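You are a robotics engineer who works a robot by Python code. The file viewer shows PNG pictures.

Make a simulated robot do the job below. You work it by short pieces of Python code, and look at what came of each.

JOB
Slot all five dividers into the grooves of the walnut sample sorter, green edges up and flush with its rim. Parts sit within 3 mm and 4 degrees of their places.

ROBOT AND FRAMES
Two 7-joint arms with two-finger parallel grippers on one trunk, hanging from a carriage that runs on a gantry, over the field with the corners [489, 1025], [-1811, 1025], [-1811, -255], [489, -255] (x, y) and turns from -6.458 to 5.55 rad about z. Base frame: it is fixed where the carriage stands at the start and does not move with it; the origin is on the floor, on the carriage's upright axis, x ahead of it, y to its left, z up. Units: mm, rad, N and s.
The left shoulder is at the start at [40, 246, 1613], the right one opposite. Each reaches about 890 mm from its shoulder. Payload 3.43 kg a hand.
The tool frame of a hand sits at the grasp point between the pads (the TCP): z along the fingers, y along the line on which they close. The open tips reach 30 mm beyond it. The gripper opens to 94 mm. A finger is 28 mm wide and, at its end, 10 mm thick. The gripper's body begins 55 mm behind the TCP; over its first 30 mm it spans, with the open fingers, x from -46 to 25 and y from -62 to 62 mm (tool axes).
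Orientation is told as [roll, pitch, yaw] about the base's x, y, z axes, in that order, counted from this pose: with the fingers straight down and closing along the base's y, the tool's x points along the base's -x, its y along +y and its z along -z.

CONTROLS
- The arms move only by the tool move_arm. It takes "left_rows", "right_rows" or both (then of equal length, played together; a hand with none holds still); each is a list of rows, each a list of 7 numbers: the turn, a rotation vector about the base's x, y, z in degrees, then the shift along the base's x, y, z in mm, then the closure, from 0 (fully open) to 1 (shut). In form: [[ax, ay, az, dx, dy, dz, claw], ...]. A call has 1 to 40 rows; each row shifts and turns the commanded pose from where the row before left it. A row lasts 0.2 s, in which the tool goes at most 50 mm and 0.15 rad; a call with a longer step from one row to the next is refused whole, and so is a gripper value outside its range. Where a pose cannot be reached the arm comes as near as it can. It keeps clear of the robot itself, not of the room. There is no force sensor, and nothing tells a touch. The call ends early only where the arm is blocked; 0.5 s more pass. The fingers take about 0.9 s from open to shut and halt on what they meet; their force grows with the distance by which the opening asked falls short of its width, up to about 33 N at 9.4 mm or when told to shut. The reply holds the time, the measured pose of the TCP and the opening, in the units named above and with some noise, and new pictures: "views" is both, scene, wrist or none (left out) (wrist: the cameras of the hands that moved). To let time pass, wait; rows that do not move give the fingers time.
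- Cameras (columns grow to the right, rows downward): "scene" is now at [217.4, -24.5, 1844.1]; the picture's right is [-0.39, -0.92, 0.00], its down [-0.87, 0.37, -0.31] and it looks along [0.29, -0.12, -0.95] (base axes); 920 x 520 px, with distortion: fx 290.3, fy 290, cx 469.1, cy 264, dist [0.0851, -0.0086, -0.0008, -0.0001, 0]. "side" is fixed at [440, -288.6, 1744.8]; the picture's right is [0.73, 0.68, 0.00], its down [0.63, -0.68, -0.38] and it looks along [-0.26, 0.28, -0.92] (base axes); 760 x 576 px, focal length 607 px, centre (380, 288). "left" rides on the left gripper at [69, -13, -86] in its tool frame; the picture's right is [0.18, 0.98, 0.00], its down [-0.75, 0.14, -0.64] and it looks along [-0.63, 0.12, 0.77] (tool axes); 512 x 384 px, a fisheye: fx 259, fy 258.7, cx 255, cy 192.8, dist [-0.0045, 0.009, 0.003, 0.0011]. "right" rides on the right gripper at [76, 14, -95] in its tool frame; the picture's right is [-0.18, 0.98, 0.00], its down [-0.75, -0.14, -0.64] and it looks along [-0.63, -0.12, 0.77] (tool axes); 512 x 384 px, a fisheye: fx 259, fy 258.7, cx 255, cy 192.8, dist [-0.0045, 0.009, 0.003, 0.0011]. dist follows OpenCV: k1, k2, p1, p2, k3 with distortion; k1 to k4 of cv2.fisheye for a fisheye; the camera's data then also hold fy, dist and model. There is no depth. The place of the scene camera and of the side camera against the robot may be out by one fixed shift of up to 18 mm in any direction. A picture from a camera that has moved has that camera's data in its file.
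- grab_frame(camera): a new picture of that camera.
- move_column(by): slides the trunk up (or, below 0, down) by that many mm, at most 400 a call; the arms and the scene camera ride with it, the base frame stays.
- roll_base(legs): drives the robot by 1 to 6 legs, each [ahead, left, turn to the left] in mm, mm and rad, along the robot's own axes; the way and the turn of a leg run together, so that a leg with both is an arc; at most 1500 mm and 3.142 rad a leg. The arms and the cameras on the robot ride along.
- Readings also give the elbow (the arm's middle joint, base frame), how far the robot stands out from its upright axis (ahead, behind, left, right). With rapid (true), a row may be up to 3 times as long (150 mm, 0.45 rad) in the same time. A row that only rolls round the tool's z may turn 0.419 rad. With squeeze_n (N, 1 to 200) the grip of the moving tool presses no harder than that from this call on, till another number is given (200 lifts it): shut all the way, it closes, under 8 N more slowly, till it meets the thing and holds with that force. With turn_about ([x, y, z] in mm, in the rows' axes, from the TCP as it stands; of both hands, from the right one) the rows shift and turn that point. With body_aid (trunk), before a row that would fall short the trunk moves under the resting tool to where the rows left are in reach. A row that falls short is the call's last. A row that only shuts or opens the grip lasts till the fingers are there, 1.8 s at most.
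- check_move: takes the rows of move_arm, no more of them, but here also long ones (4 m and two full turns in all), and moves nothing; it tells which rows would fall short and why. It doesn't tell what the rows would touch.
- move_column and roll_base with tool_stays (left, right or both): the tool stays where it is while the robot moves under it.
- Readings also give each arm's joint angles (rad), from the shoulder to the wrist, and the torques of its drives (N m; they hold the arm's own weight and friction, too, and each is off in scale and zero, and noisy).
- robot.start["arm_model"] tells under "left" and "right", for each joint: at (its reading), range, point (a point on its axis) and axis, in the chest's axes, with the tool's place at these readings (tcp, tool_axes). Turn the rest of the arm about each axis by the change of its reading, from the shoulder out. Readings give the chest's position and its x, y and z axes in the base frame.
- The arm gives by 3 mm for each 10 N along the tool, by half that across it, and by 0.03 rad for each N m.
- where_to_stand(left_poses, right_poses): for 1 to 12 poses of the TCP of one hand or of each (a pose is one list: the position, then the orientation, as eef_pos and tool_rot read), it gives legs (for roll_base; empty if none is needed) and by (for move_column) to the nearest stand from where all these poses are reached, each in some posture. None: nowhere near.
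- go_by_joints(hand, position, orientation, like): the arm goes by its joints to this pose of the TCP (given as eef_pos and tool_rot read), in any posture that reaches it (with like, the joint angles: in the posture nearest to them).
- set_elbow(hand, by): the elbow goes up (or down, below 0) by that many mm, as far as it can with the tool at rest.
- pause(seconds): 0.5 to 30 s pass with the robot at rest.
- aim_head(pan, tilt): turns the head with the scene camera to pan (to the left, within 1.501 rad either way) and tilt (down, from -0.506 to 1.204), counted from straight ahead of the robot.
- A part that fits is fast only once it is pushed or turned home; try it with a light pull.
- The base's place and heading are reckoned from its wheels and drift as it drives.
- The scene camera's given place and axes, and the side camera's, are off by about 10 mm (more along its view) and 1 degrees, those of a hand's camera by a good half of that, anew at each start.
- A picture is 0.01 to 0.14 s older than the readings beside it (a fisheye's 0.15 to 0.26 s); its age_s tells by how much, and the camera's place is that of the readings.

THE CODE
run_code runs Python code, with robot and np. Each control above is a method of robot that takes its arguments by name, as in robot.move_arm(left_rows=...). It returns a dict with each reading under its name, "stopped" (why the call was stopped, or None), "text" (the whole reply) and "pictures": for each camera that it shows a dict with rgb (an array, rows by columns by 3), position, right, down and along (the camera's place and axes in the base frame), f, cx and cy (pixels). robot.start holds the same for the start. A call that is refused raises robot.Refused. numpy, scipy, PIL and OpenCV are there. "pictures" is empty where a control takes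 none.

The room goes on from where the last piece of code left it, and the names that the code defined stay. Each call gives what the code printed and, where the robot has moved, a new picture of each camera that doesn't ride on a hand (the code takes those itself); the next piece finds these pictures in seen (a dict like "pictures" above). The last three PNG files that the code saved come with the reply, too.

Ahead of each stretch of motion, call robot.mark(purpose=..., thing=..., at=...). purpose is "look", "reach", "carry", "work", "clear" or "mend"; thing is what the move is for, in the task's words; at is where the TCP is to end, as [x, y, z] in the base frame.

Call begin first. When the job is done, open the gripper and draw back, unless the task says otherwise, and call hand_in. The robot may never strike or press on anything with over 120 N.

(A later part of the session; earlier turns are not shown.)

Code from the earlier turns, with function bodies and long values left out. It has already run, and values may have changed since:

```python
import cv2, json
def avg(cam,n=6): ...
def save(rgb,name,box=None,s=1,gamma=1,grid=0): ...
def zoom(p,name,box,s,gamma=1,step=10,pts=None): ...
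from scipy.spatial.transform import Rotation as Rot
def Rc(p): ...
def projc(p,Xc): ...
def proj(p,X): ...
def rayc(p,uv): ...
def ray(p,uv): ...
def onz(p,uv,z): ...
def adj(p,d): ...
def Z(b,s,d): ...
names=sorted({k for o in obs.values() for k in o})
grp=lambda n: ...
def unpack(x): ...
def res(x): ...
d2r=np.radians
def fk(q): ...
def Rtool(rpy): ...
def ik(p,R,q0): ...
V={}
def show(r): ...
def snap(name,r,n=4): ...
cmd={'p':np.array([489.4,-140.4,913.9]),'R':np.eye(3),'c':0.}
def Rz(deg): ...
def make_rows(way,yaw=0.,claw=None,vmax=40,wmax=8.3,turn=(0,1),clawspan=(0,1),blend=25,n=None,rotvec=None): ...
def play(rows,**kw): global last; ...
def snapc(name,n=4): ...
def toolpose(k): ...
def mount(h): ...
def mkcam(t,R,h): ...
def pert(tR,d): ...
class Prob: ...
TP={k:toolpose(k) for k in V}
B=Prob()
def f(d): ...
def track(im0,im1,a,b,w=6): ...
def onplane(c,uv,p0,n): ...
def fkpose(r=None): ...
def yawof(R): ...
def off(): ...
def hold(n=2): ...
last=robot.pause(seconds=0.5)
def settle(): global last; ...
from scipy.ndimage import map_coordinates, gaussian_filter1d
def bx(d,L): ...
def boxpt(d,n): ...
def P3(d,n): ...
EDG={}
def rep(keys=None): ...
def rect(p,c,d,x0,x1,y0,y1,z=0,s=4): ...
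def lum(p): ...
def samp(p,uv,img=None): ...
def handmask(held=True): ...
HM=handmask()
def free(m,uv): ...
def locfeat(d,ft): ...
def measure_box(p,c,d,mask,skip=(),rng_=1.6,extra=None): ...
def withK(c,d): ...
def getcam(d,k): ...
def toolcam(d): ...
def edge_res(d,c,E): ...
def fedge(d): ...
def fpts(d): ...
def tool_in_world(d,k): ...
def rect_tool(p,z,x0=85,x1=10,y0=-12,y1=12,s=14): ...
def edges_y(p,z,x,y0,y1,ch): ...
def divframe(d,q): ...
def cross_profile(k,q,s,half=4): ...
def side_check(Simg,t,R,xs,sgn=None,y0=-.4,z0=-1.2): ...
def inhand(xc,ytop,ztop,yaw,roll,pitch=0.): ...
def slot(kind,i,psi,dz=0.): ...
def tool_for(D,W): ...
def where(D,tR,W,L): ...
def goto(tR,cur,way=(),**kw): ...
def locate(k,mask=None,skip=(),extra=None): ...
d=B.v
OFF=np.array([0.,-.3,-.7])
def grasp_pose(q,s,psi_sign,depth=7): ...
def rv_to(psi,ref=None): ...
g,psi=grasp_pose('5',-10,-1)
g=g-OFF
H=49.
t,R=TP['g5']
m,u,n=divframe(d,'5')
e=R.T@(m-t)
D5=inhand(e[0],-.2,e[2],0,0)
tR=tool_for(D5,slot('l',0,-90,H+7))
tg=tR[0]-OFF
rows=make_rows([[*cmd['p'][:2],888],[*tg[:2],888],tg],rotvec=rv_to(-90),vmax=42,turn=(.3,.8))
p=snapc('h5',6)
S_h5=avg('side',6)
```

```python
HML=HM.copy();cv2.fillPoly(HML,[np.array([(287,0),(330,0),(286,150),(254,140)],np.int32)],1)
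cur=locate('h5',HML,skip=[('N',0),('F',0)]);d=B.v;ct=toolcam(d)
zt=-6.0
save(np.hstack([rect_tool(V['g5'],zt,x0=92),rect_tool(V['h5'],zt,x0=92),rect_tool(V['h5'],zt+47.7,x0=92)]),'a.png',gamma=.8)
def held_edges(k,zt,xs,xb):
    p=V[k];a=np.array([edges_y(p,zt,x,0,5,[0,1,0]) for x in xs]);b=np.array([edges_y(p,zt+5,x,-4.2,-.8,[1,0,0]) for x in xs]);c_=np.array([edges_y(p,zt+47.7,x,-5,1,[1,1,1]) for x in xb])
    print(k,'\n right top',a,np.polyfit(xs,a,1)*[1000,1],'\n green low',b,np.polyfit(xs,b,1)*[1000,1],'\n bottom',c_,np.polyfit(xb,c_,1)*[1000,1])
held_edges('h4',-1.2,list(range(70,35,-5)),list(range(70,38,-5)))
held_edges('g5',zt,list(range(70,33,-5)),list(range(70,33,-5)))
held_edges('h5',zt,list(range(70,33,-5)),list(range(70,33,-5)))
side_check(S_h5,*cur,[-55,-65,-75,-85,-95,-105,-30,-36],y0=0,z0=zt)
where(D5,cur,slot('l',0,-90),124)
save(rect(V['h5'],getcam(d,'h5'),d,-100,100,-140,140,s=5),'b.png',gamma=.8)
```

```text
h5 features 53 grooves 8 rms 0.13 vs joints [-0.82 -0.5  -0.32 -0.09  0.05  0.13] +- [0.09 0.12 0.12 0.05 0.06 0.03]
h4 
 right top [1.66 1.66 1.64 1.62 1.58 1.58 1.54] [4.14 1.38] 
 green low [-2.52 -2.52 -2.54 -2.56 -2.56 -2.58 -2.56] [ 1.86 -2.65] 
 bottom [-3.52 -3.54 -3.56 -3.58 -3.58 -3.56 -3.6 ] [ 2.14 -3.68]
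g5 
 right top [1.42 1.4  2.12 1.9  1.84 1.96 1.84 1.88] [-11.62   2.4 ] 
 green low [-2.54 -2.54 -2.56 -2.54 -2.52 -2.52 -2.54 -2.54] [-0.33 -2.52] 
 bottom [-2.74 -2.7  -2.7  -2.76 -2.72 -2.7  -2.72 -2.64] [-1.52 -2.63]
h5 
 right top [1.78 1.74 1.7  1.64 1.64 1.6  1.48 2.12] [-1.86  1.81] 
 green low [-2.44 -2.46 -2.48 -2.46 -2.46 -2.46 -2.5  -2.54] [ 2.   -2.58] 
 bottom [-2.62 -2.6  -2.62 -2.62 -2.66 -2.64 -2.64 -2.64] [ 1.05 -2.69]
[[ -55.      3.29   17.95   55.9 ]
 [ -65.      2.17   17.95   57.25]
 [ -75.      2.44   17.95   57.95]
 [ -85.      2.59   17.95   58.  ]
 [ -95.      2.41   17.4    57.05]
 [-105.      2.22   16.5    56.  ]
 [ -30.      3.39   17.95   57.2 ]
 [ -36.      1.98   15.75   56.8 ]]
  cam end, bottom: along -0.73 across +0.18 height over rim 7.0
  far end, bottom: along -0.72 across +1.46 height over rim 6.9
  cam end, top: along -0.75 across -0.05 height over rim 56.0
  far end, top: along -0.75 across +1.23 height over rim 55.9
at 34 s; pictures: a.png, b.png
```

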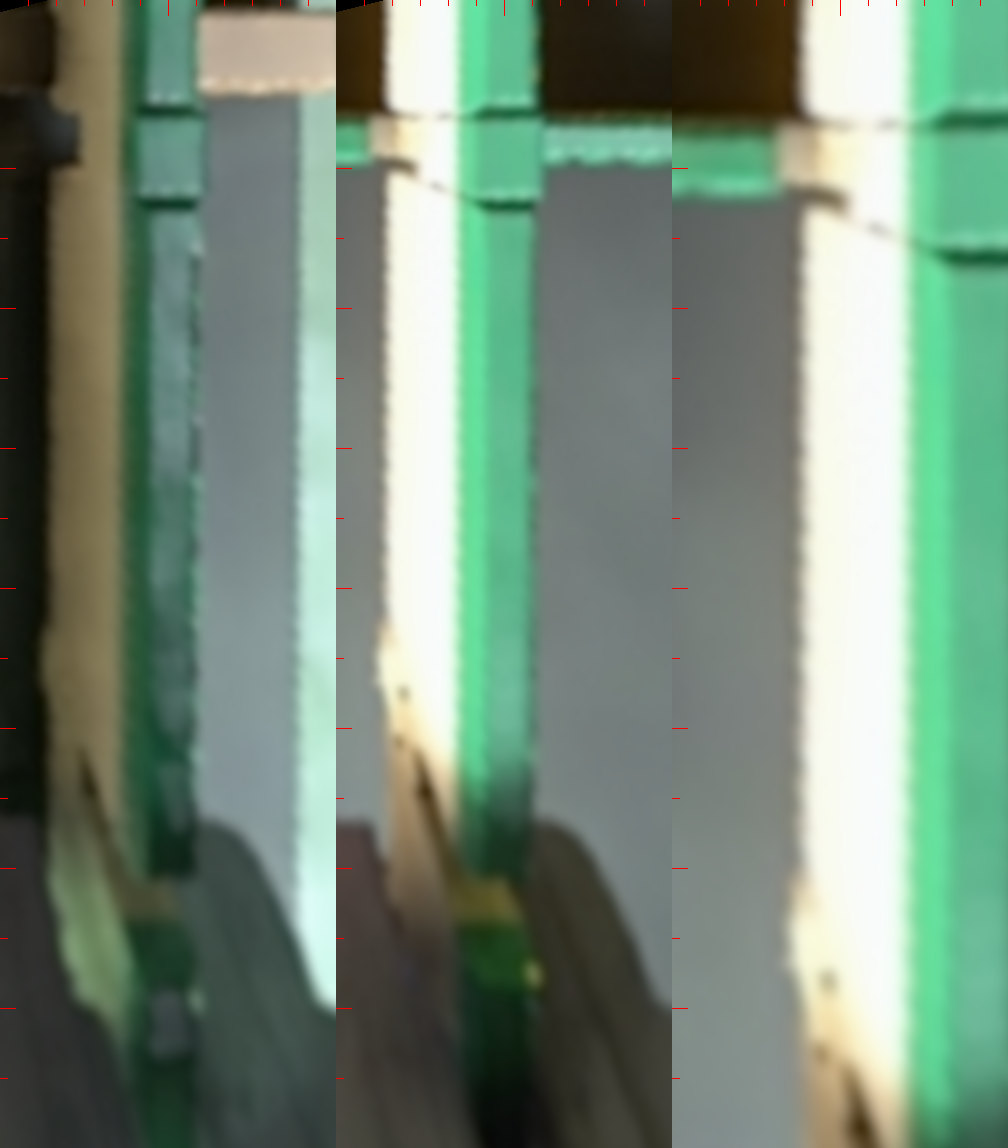

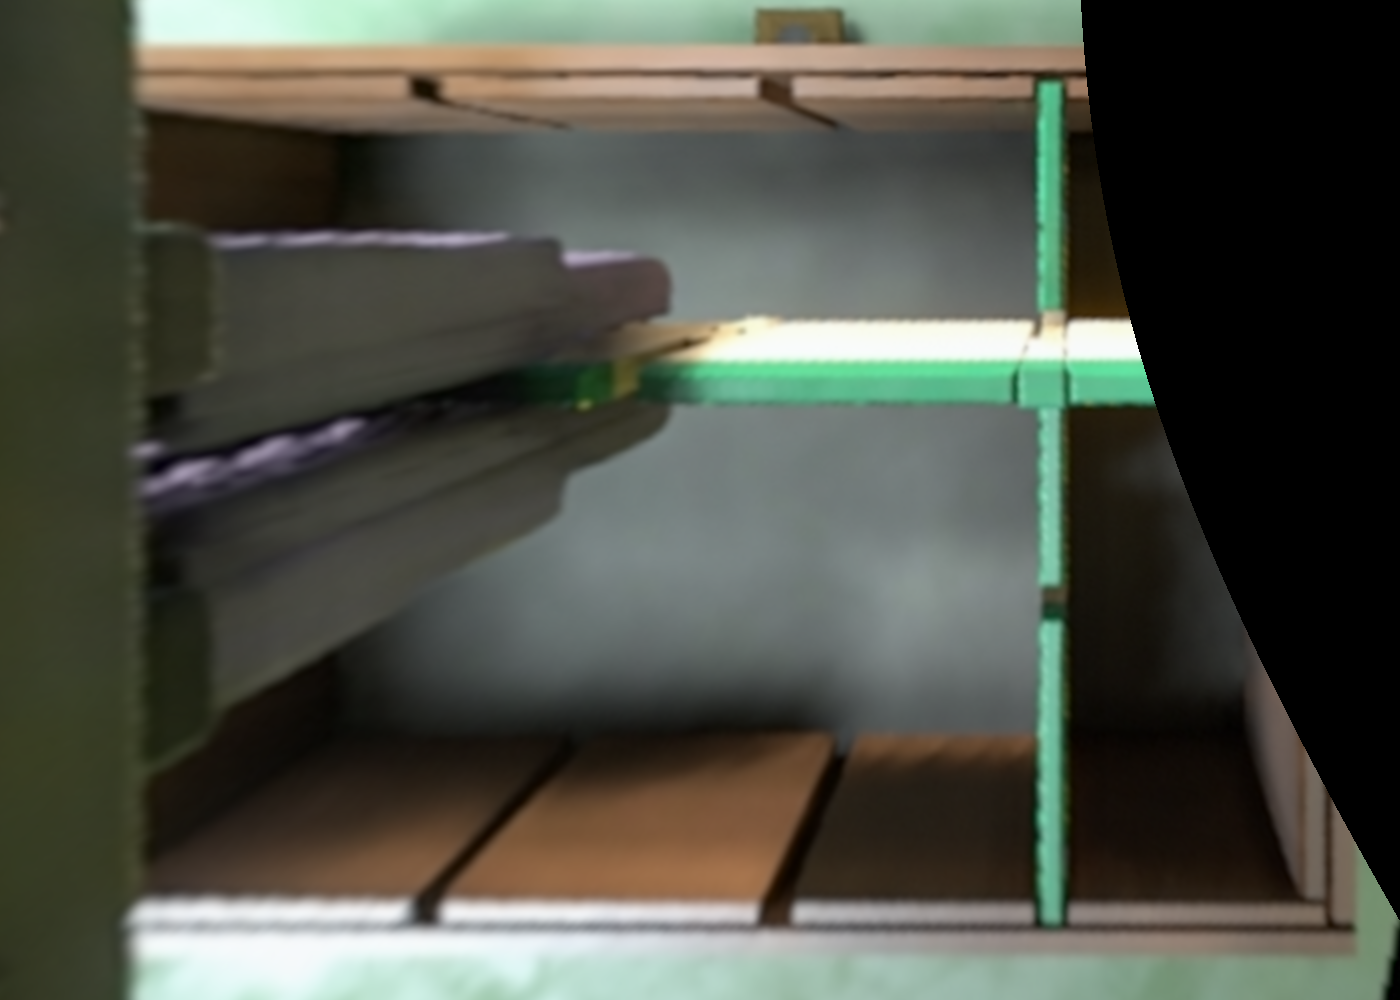

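```python
D5=inhand(10.7,-.25,zt,.001,-.002)
W5=slot('l',0,-90);where(D5,cur,W5,124)
tR=tool_for(D5,slot('l',0,-90,H+2.5));tR=(tR[0]+[.15,0,0],tR[1])
rv=Rot.from_matrix(tR[1]@cur[1].T).as_rotvec(degrees=True);dp=tR[0]-cur[0];print(rv,dp)
rows=[[*(rv*.7/2),*(dp*[.8,.8,1]/2),1.]]*2
play([list(map(float,r)) for r in rows]);settle();p=snapc('l5',6);cur=locate('l5',HML,skip=[('N',0),('F',0)]);where(D5,cur,W5,124)
S_=avg('side',6);zoom(S_,'b.png',(410,250,490,330),12,0.8)
zoom(p,'a.png',(250,0,350,80),10,0.9)
```

```text
cam end, bottom: along +0.59 across +0.16 height over rim 7.0
  far end, bottom: along +0.59 across +1.19 height over rim 6.9
  cam end, top: along +0.57 across +0.03 height over rim 56.0
  far end, top: along +0.57 across +1.06 height over rim 55.9
[-0.03  0.15 -0.24] [-0.45 -0.57 -4.45]
{'stopped': None, 'clock': 34.6, 'left_eef_pos': [258.3, 140.2, 861.4], 'left_tool_rot': [-0.004, 0.004, -1.572], 'left_width': 8.6, 'left_joint angles': [-0.471, 0.117, 0.347, 1.817, -0.991, -1.269, -0.867], 'left_joint torques': [0.88, 4.64, 2.09, 8.98, -0.02, 0.0, 0.0], 'chest position': [29.3, -200.1, 1463.0]}
cmd [258.66 140.08 862.38] [ -0.11  -0.02 -90.17] fk [259.51 139.45 861.2 ] [ -0.13   0.18 -90.04] read [ -0.23   0.23 -90.07]
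l5 features 51 grooves 8 rms 0.14 vs joints [ 0.13 -0.32  0.22 -0.08 -0.01  0.09] +- [0.09 0.12 0.11 0.05 0.06 0.03]
  cam end, bottom: along +0.29 across +0.70 height over rim 2.5
  far end, bottom: along +0.29 across +0.12 height over rim 2.1
  cam end, top: along +0.20 across +0.90 height over rim 51.5
  far end, top: along +0.20 across +0.32 height over rim 51.1
at 35 s; pictures: scene, side, b.png, a.png
```

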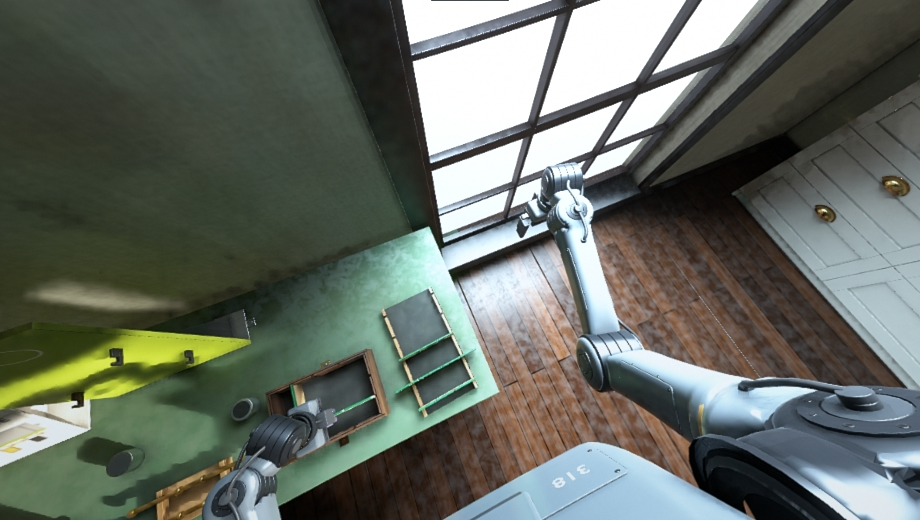

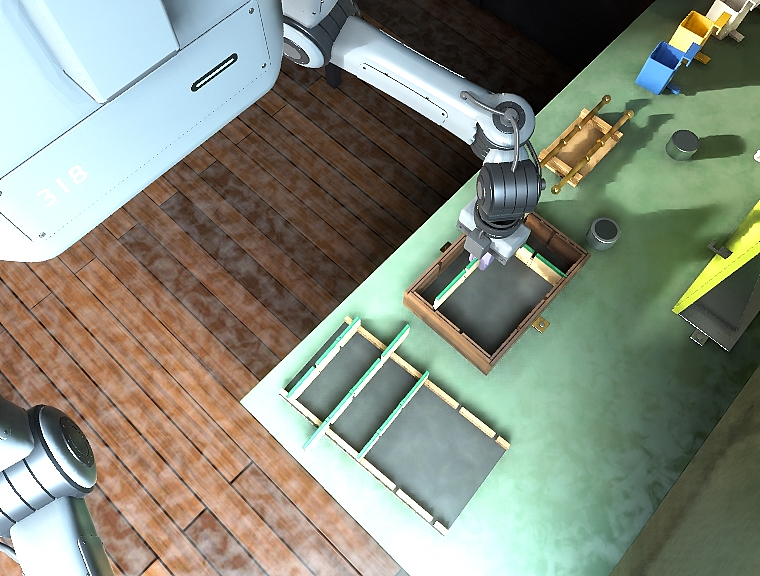

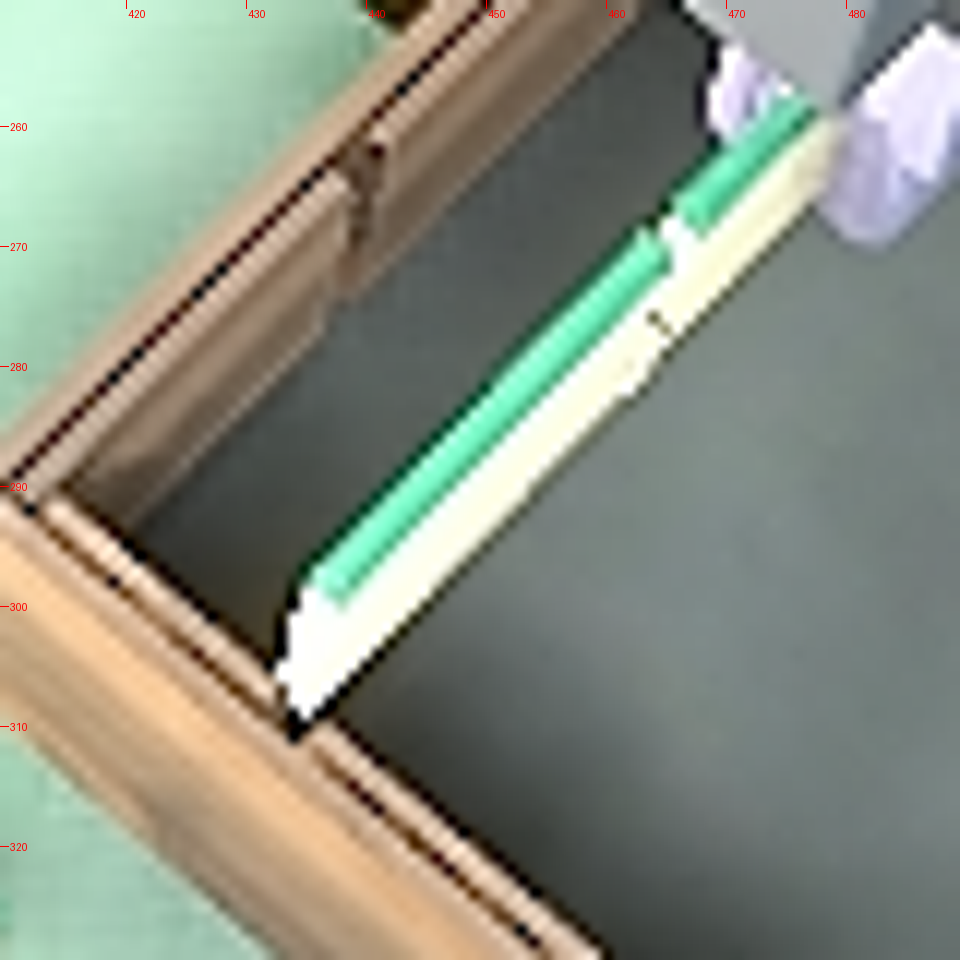

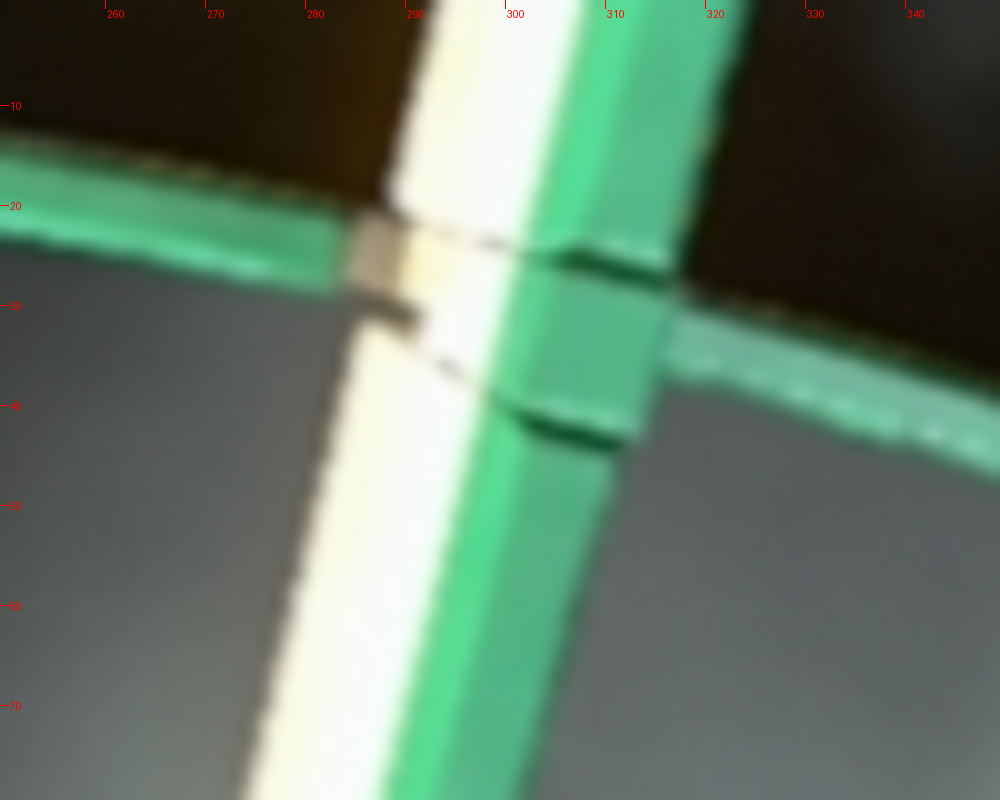

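```python
def grip_sig(p,zt,xs=(70,60,50,40)): return np.array([edges_y(p,zt+5,x,-6,1,[1,0,0]) for x in xs])
def insert(tag,ref,zt,trim,mask,skip,D,W,L,first=14):
    rows=[[*trim,-.8,1],[0,0,0,0,0,-3.2,1],[0,0,0,0,0,-(first-4)/2,1],[0,0,0,0,0,-(first-4)/2,1],[0,0,0,0,0,0,1]]
    play([list(map(float,r)) for r in rows]);p=snapc('i'+tag,4)
    ds=grip_sig(p,zt)-grip_sig(V[ref],zt);lag=off()[2];print('shift in grip',ds,'z lag',lag)
    if np.abs(ds).max()>.35 or lag>1.0 or last['stopped']: print('NOT CONTINUED');return False
    zseat=tool_for(D,W)[0][2]
    rows=make_rows([[*cmd['p'][:2],zseat+1.5]],vmax=11)+[[0,0,0,0,0,-2.5,1],[0,0,0,0,0,-2.5,1]]
    play(rows);settle();p=snapc('s'+tag,6);c=locate('s'+tag,mask,skip=skip);where(D,c,W,L)
    print('shift in grip',grip_sig(p,zt)-grip_sig(V[ref],zt));return True
robot.mark(purpose='carry',thing='long divider with two notches up, into its grooves',at=[259,139,810])
ok=insert('5','l5',zt,[0,0,.05,-.3,-.2],HML,[('N',0),('F',0)],D5,W5,124)
save(V['s5' if ok else 'i5']['rgb'],'a.png',None,2.5,0.8)
S_=avg('side',6);zoom(S_,'b.png',(395,170,595,370),6,0.8)
```

```text
{'stopped': None, 'clock': 36.3, 'left_eef_pos': [260.1, 138.2, 847.4], 'left_tool_rot': [-0.003, 0.004, -1.572], 'left_width': 8.6, 'left_joint angles': [-0.482, 0.169, 0.281, 1.78, -0.901, -1.22, -0.883], 'left_joint torques': [0.44, 4.62, 2.91, 8.45, -0.04, 0.09, 0.09], 'chest position': [29.4, -200.1, 1463.0]}
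cmd [258.36 139.88 848.38] [ -0.11  -0.02 -90.12] fk [259.11 138.15 847.53] [ -0.07   0.13 -90.22] read [ -0.17   0.23 -90.07]
shift in grip [-0.02 -0.02 -0.02 -0.02] z lag -0.8517565081729117
{'stopped': None, 'clock': 37.9, 'left_eef_pos': [259.7, 138.9, 810.3], 'left_tool_rot': [-0.003, 0.002, -1.572], 'left_width': 8.6, 'left_joint angles': [-0.468, 0.262, 0.145, 1.656, -0.71, -1.108, -0.93], 'left_joint torques': [1.8, 5.24, 3.02, 6.07, 0.18, 0.41, 0.02], 'chest position': [29.2, -199.9, 1463.3]}
cmd [258.36 139.88 806.63] [ -0.11  -0.02 -90.12] fk [259.76 138.71 809.34] [ -0.     0.18 -90.05] read [ -0.17   0.11 -90.07]
s5 features 28 grooves 4 rms 0.2 vs joints [-0.3   0.12 -0.02 -0.02  0.02  0.09] +- [0.06 0.12 0.12 0.06 0.06 0.04]
  cam end, bottom: along -0.26 across +0.35 height over rim -49.5
  far end, bottom: along -0.26 across -0.19 height over rim -50.0
  cam end, top: along -0.36 across +0.50 height over rim -0.5
  far end, top: along -0.36 across -0.05 height over rim -1.0
shift in grip [-0.18 -0.16 -0.14 -0.12]
at 38 s; pictures: scene, side, a.png, b.png
```

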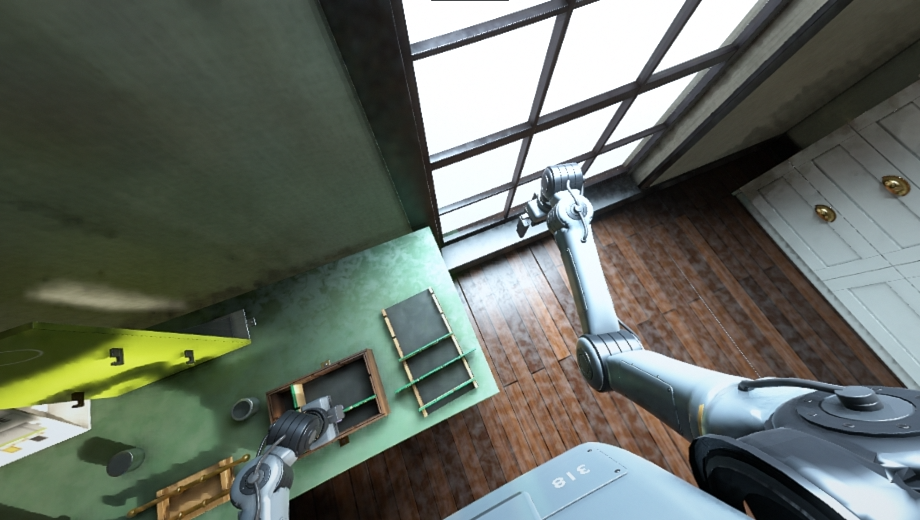

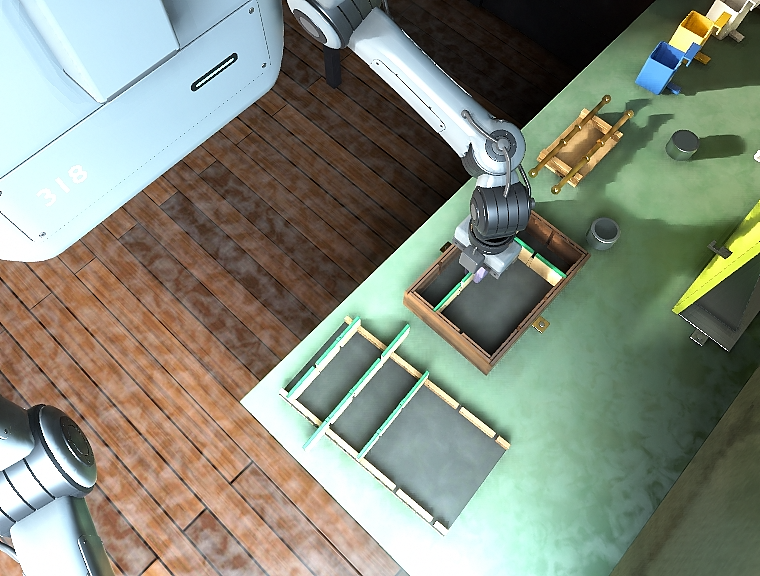

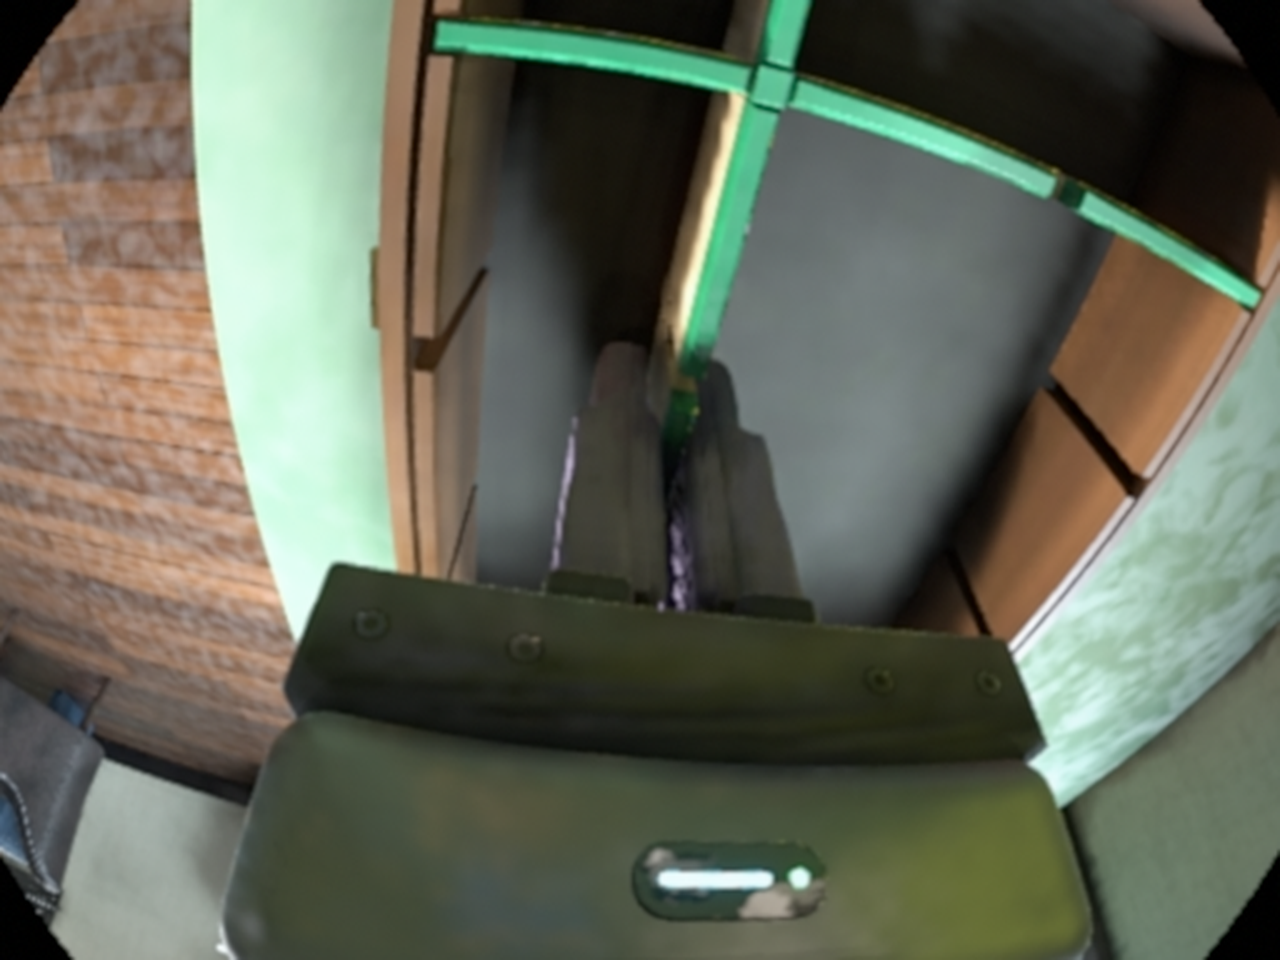

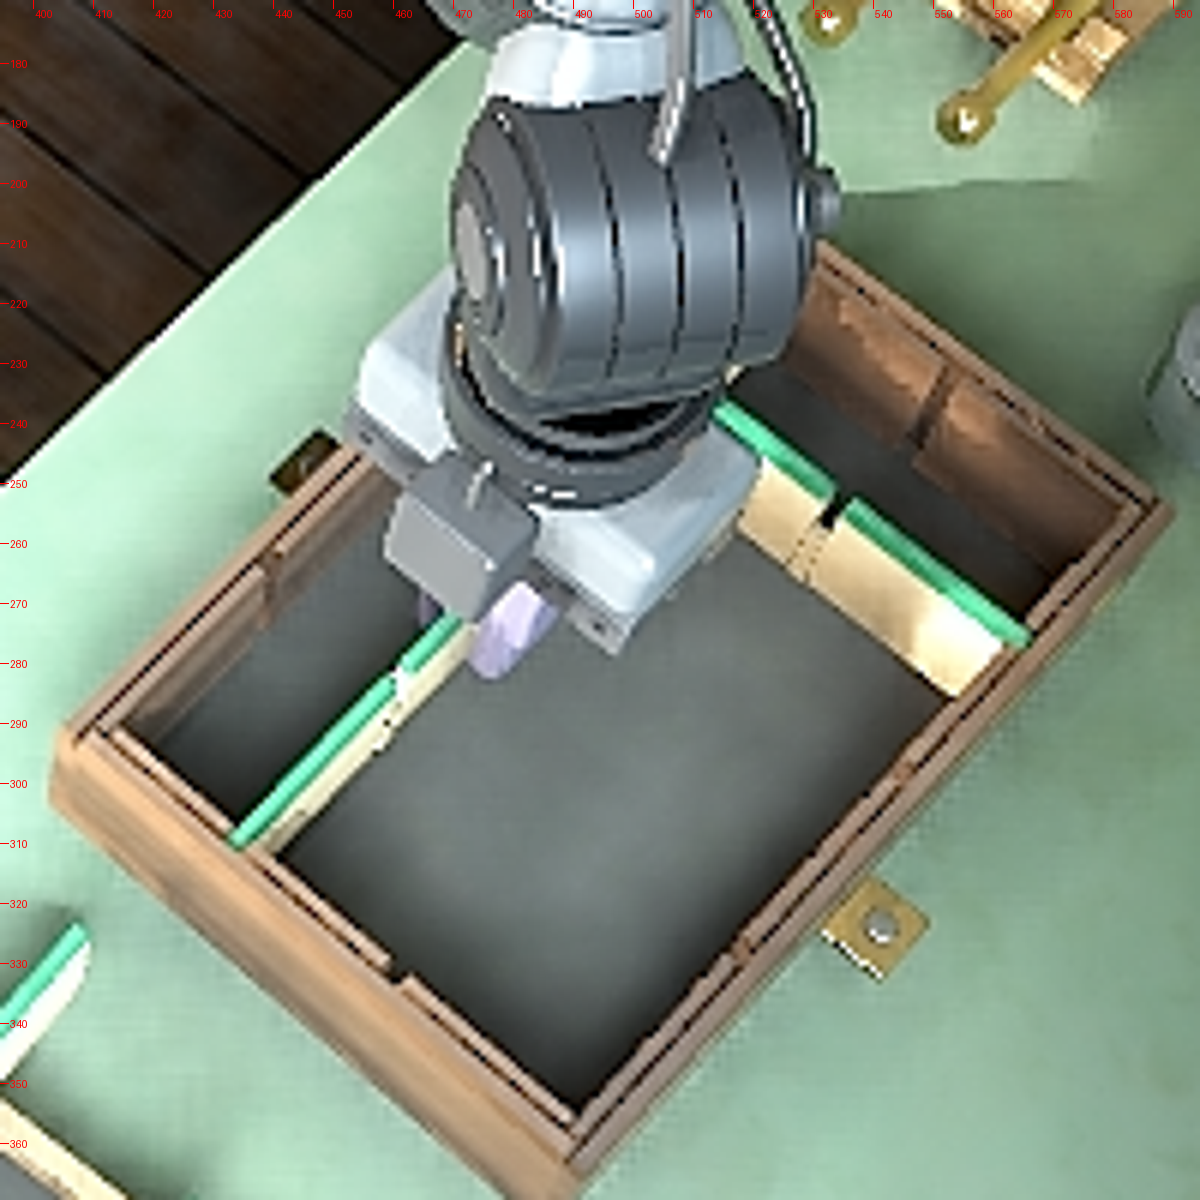

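```python
def rack_pose(q,s,psi_sign,depth=7,m=None):
    ang=93.58;u=np.array([np.cos(d2r(ang)),np.sin(d2r(ang)),0])
    m=divframe(B.v,q)[0] if m is None else np.array(m,float)
    return m+u*s-[0,0,depth],(ang if psi_sign>0 else ang-180)
def release(thing):
    robot.mark(purpose='clear',thing=thing,at=[*map(float,cmd['p'][:2]),810.])
    play([[0,0,0,0,0,3.2,1.],[0,0,0,0,0,0,.66]])
M1=np.array([183.5,-148.8,815.6])
g,psi=rack_pose('1',7.5,-1,m=M1);g=g-[0,-.3,-.5]
release('long divider with two notches up')
rows=make_rows([[*cmd['p'][:2],880],[*g[:2],880],g],rotvec=rv_to(psi),vmax=42,turn=(.2,.75))+[[0,0,0,0,0,0,1.]]
ck=robot.check_move(left_rows=rows)['text'];print(len(rows),g,psi,ck)
if ck.startswith('every'):
    robot.mark(purpose='reach',thing='short divider with one notch down and one up',at=g.tolist())
    play(rows);settle();p=snapc('g1',6);save(p['rgb'],'a.png',None,2.5,0.9)
```

```text
{'stopped': None, 'clock': 39.5, 'left_eef_pos': [259.8, 138.9, 810.3], 'left_tool_rot': [-0.003, 0.004, -1.572], 'left_width': 31.7, 'left_joint angles': [-0.468, 0.262, 0.147, 1.656, -0.712, -1.108, -0.929], 'left_joint torques': [1.61, 5.32, 3.36, 8.96, -0.11, -0.09, 0.11], 'chest position': [29.4, -200.1, 1463.0]}
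cmd [258.36 139.88 809.83] [ -0.11  -0.02 -90.12] fk [259.74 139.35 809.52] [ -0.     0.19 -90.  ] read [ -0.17   0.23 -90.07]
14 [ 183.03 -141.01  809.1 ] -86.42 every row is in reach
{'stopped': None, 'clock': 43.2, 'left_eef_pos': [183.8, -142.8, 808.1], 'left_tool_rot': [0.005, 0.001, -1.508], 'left_width': 8.7, 'left_joint angles': [-0.164, 0.4, -1.045, 1.677, -0.15, -1.243, -0.276], 'left_joint torques': [2.25, -1.13, 1.05, 9.5, -0.06, -0.04, 0.11], 'chest position': [29.4, -200.1, 1463.0]}
cmd [ 183.03 -141.01  809.1 ] [  0.     0.   -86.42] fk [ 183.56 -143.21  808.23] [  0.25  -0.06 -86.39] read [  0.29   0.06 -86.4 ]
at 44 s; pictures: scene, side, a.png
```

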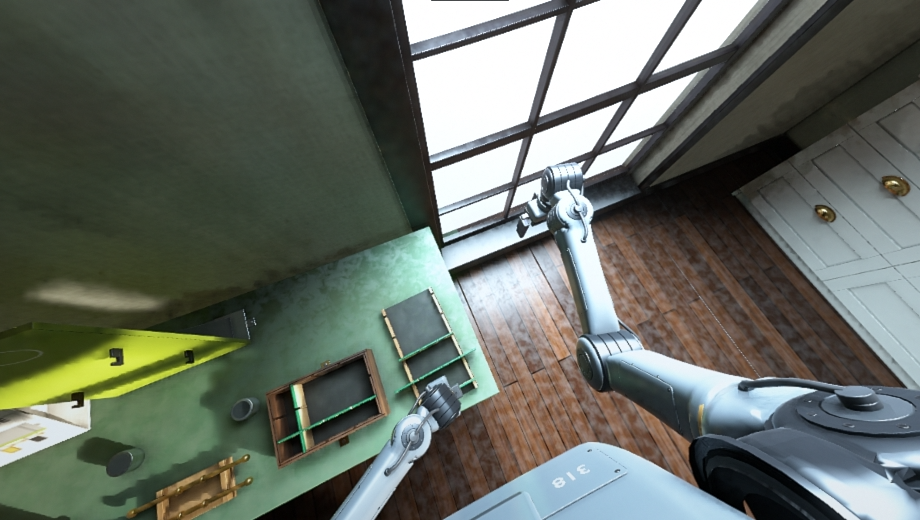

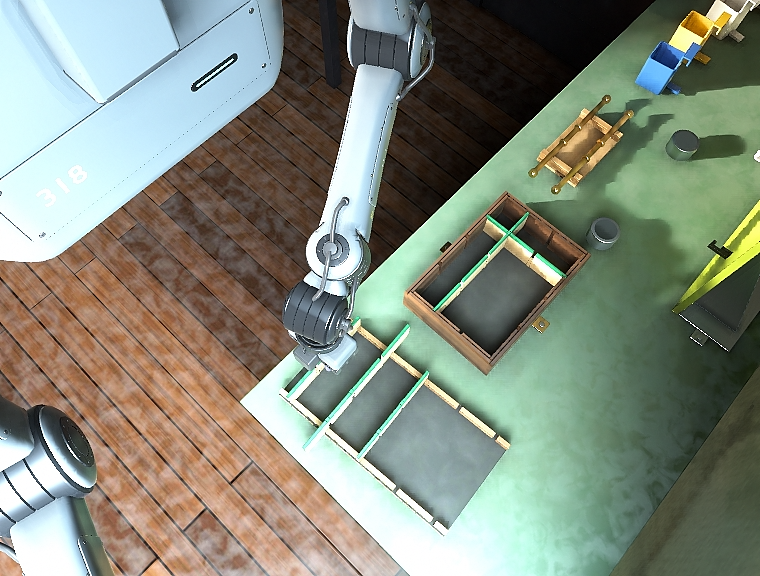

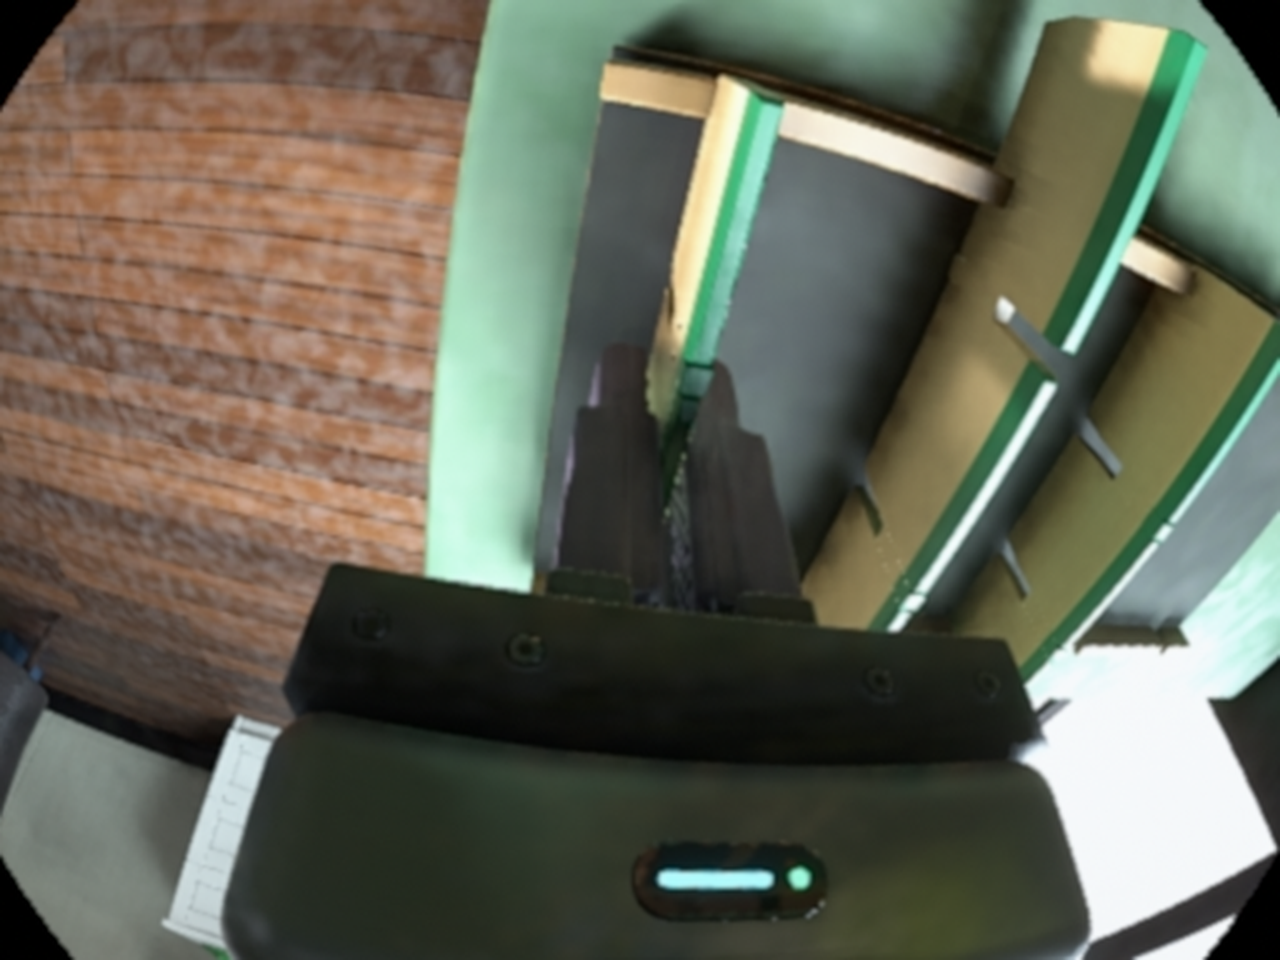

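```python
TP['g1']=toolpose('g1');t,R=TP['g1'];e=R.T@(M1-t);print(e);zt=e[2]
save(rect_tool(V['g1'],zt,x0=92),'c.png',gamma=.8)
D1=inhand(e[0],-.25,zt,.001,0);W1=slot('s',1,0)
tg=tool_for(D1,slot('s',1,0,H+4.5))[0]-[.7,-.4,-.6]
rows=make_rows([[*cmd['p'][:2],888],[*tg[:2],888],tg],rotvec=rv_to(-.05),vmax=42,turn=(.24,.86))
ck=robot.check_move(left_rows=rows)['text'];print(len(rows),tg,ck);print(np.array(rows).round(1)[:,2:6].T)
if ck.startswith('every'):
    robot.mark(purpose='carry',thing='short divider with one notch down and one up',at=[float(tg[0]),float(tg[1]),809])
    play(rows);settle();p=snapc('h1',6);save(p['rgb'],'a.png',None,2.5,0.8)
    S_h1=avg('side',6);zoom(S_h1,'b.png',(395,170,595,370),6,0.8)
```

```text
[-5.58 -0.38 -7.36]
20 [287.61 165.23 862.87] every row is in reach
[[  0.    0.    0.    0.    0.1   3.7   7.7   7.9   7.9   7.9   7.9   7.9   7.9   7.9   7.9   7.7   3.7   0.1   0.    0. ]
 [  0.    0.    0.    0.    2.8   8.    8.3   8.3   8.3   8.3   8.3   8.3   8.3   8.3   8.3   8.3   7.2   3.3   0.    0. ]
 [  0.    0.    0.    0.    8.1  23.5  24.4  24.4  24.4  24.4  24.4  24.4  24.4  24.4  24.4  24.4  21.2   9.8   0.    0. ]
 [  3.2   9.7  16.1  22.5  23.1   4.4   0.    0.    0.    0.    0.    0.    0.    0.    0.    0.   -1.6 -10.7  -9.6  -3.2]]
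{'stopped': None, 'clock': 48.0, 'left_eef_pos': [287.8, 165.8, 863.3], 'left_tool_rot': [-0.001, -0.002, -0.004], 'left_width': 8.6, 'left_joint angles': [-0.363, -0.169, 0.485, 1.817, -0.183, -1.415, -0.335], 'left_joint torques': [2.44, 1.33, 0.97, 10.35, -0.09, 0.05, 0.03], 'chest position': [29.4, -200.1, 1463.0]}
cmd [287.61 165.23 862.87] [ 0.    0.   -0.05] fk [288.91 164.64 862.99] [-0.05 -0.12 -0.3 ] read [-0.06 -0.11 -0.23]
at 49 s; pictures: scene, side, c.png, a.png, b.png
```

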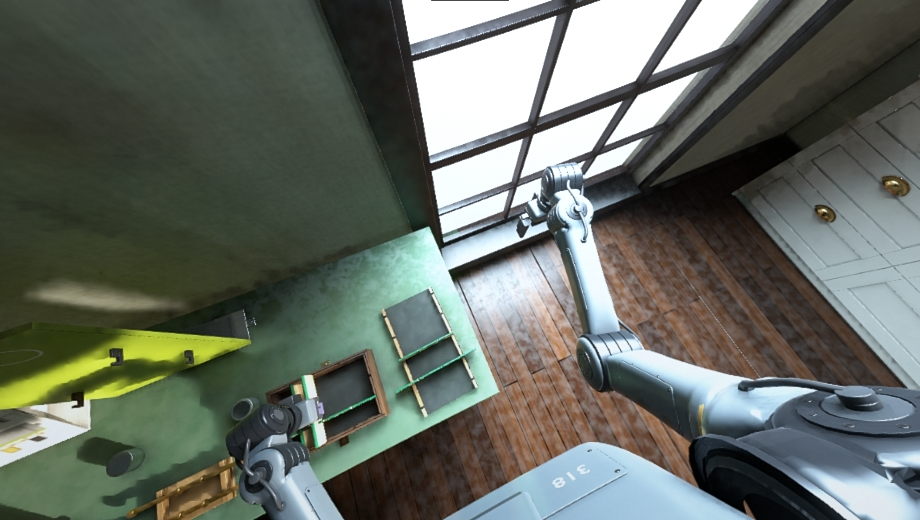

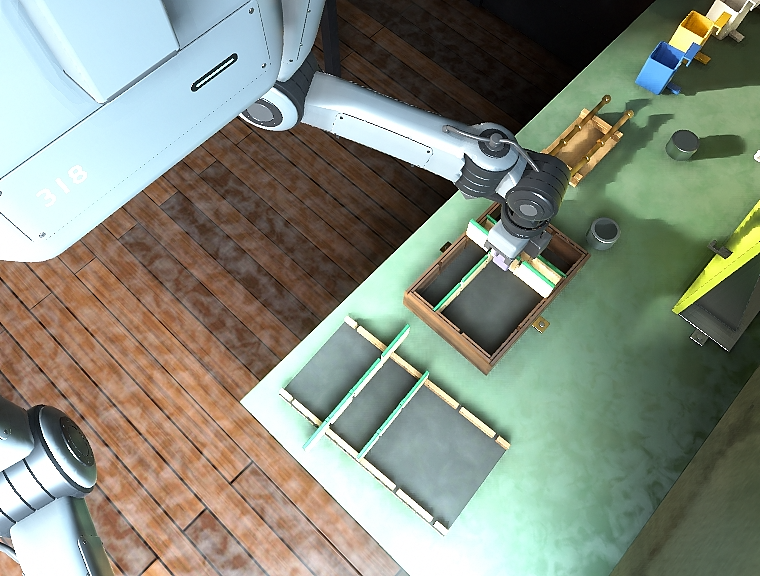

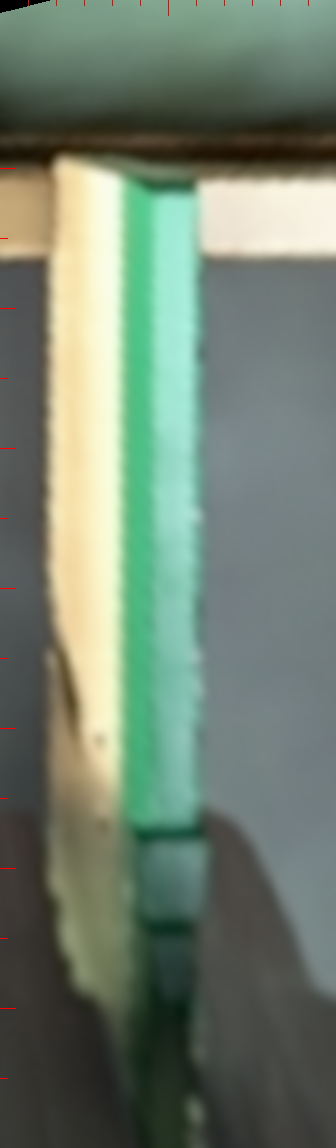

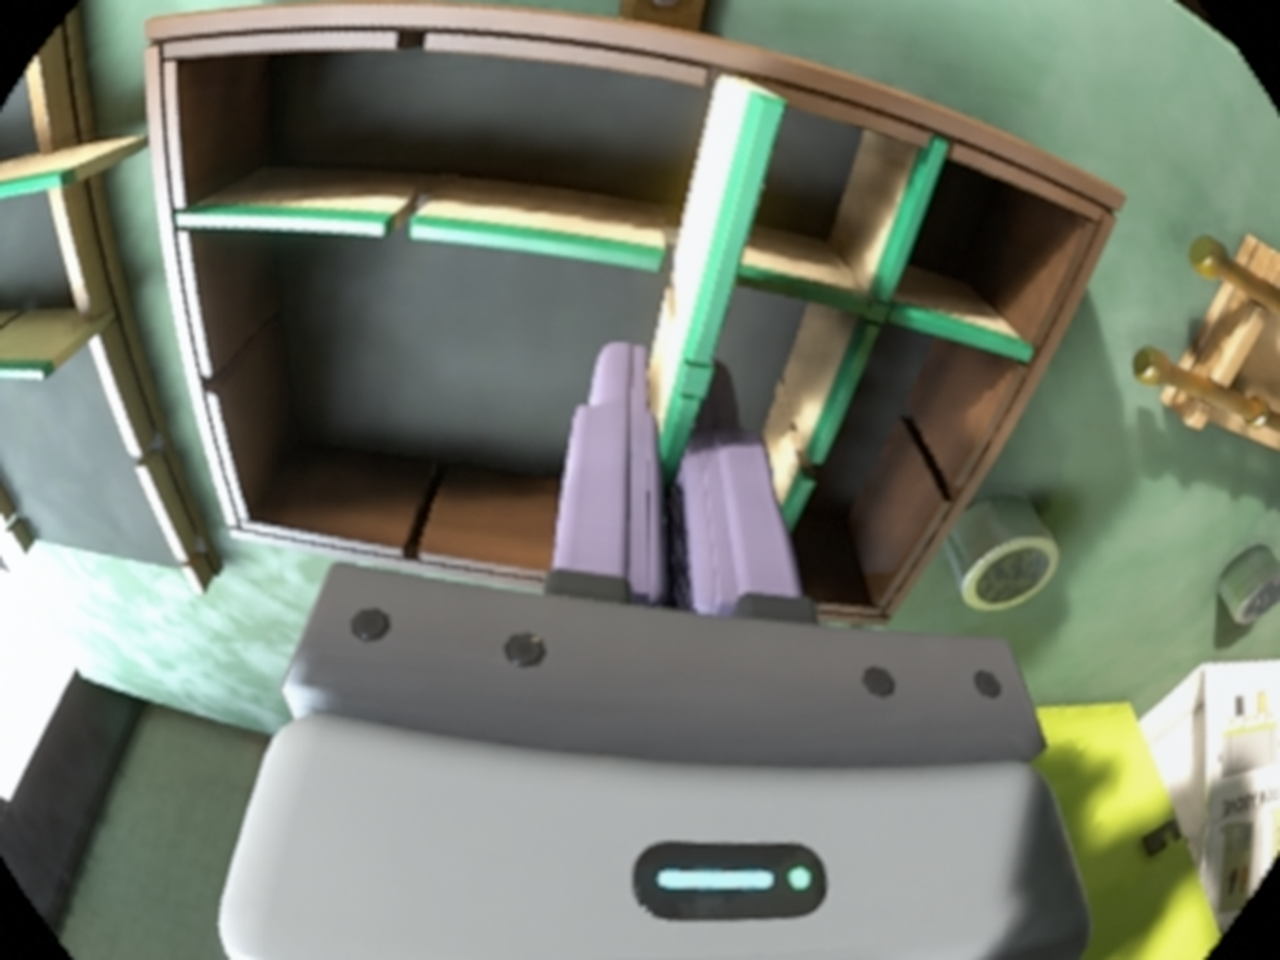

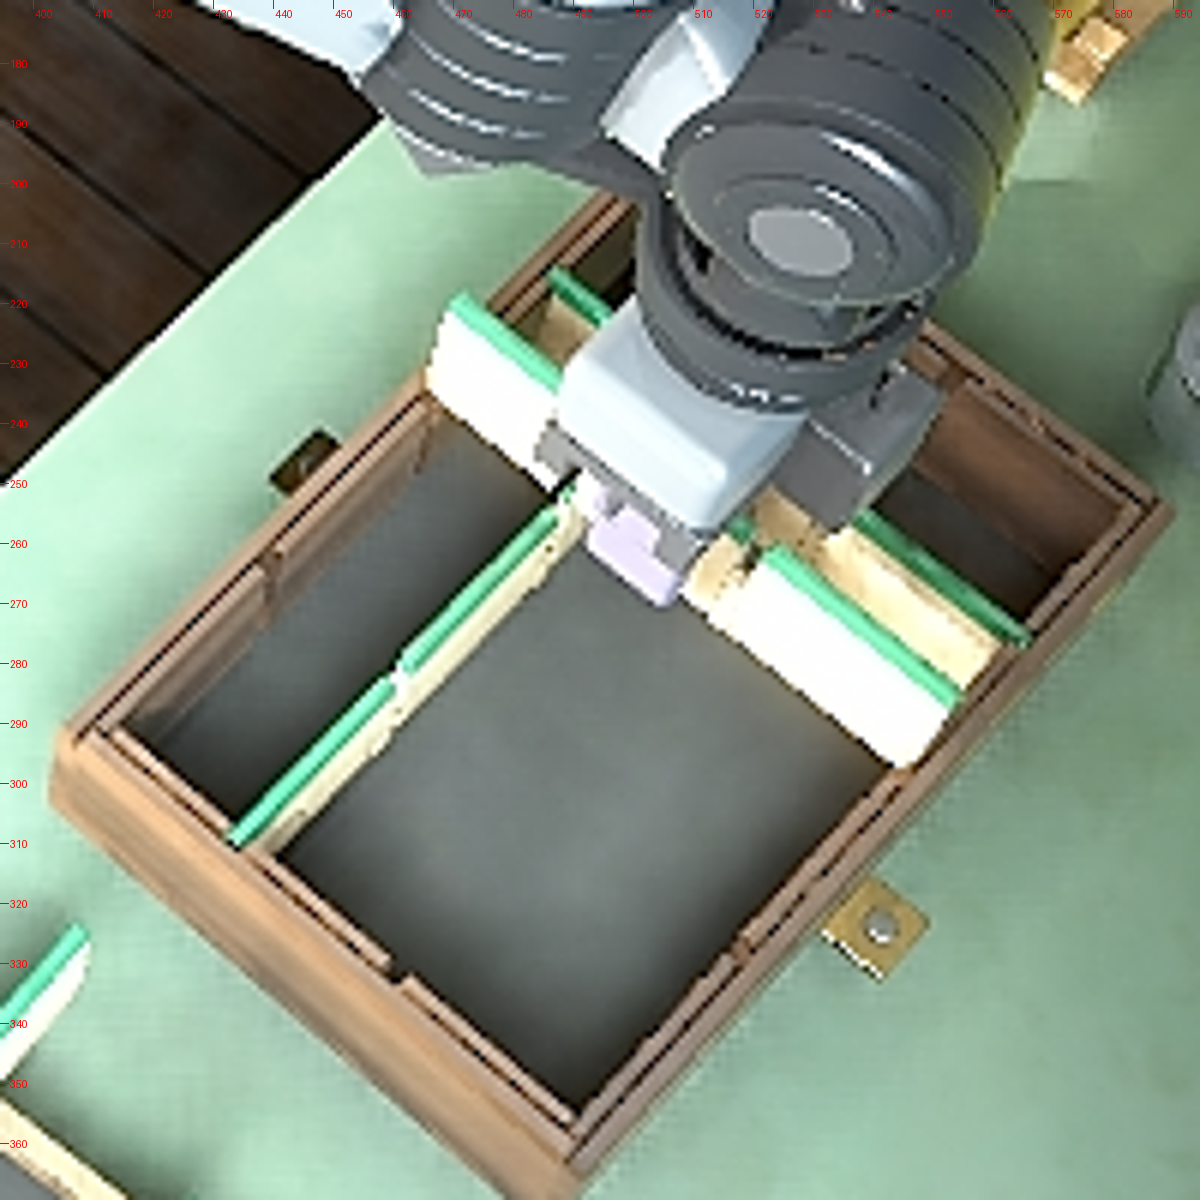

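```python
occ=[('N',0),('F',0),('M',0),('P',0)]
cur=locate('h1',HM,skip=occ+[('N',1)]);d=B.v
held_edges('h1',zt,list(range(70,36,-5)),list(range(70,36,-5)))
def seams_x(p,zt,x0,x1):
    xs=np.arange(x0,x1,.02);ys=np.linspace(-.8,1.2,7);X,Y=np.meshgrid(xs,ys,indexing='ij')
    uv=proj(ct,np.c_[X.ravel(),Y.ravel(),np.full(X.size,zt+.3)]);pr=map_coordinates(p['rgb'].sum(-1),[uv[:,1],uv[:,0]],order=3).reshape(X.shape).mean(1)
    from scipy.signal import find_peaks
    g=gaussian_filter1d(pr,12,order=2,mode='nearest');pk,_=find_peaks(g);pk=pk[np.argsort(-g[pk])[:2]];return np.sort(xs[pk])
sx=seams_x(V['h1'],zt,20,40);print(sx,sx.mean()-35,seams_x(V['g1'],zt,20,40),'D5',seams_x(V['h5'],-6,72,89))
D1=inhand(sx.mean()-35,-.25,zt,.001,0);where(D1,cur,W1,84)
save(rect(V['h1'],getcam(d,'h1'),d,-100,100,-140,140,s=5),'b.png',gamma=.8)
save(rect_tool(V['h1'],zt,x0=92),'c.png',gamma=.8)
```

```text
h1 features 77 grooves 8 rms 0.12 vs joints [ 0.62  0.29  0.38 -0.03 -0.08  0.13] +- [0.06 0.11 0.06 0.04 0.05 0.02]
h1 
 right top [1.88 1.92 1.9  1.54 1.62 1.72 1.68] [9.14 1.25] 
 green low [-2.36 -2.36 -2.38 -2.36 -2.36 -2.38 -2.4 ] [ 1.   -2.43] 
 bottom [-2.56 -2.56 -2.6  -2.68 -2.72 -2.72 -2.6 ] [ 4.   -2.85]
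[25.78 32.4 ] -5.9100000000001955 [25.58 32.28] D5 [77.3  83.94]
  cam end, bottom: along -0.41 across +0.51 height over rim 5.1
  far end, bottom: along -0.41 across -0.48 height over rim 5.3
  cam end, top: along -0.34 across +0.58 height over rim 54.1
  far end, top: along -0.34 across -0.42 height over rim 54.3
at 49 s; pictures: b.png, c.png
```

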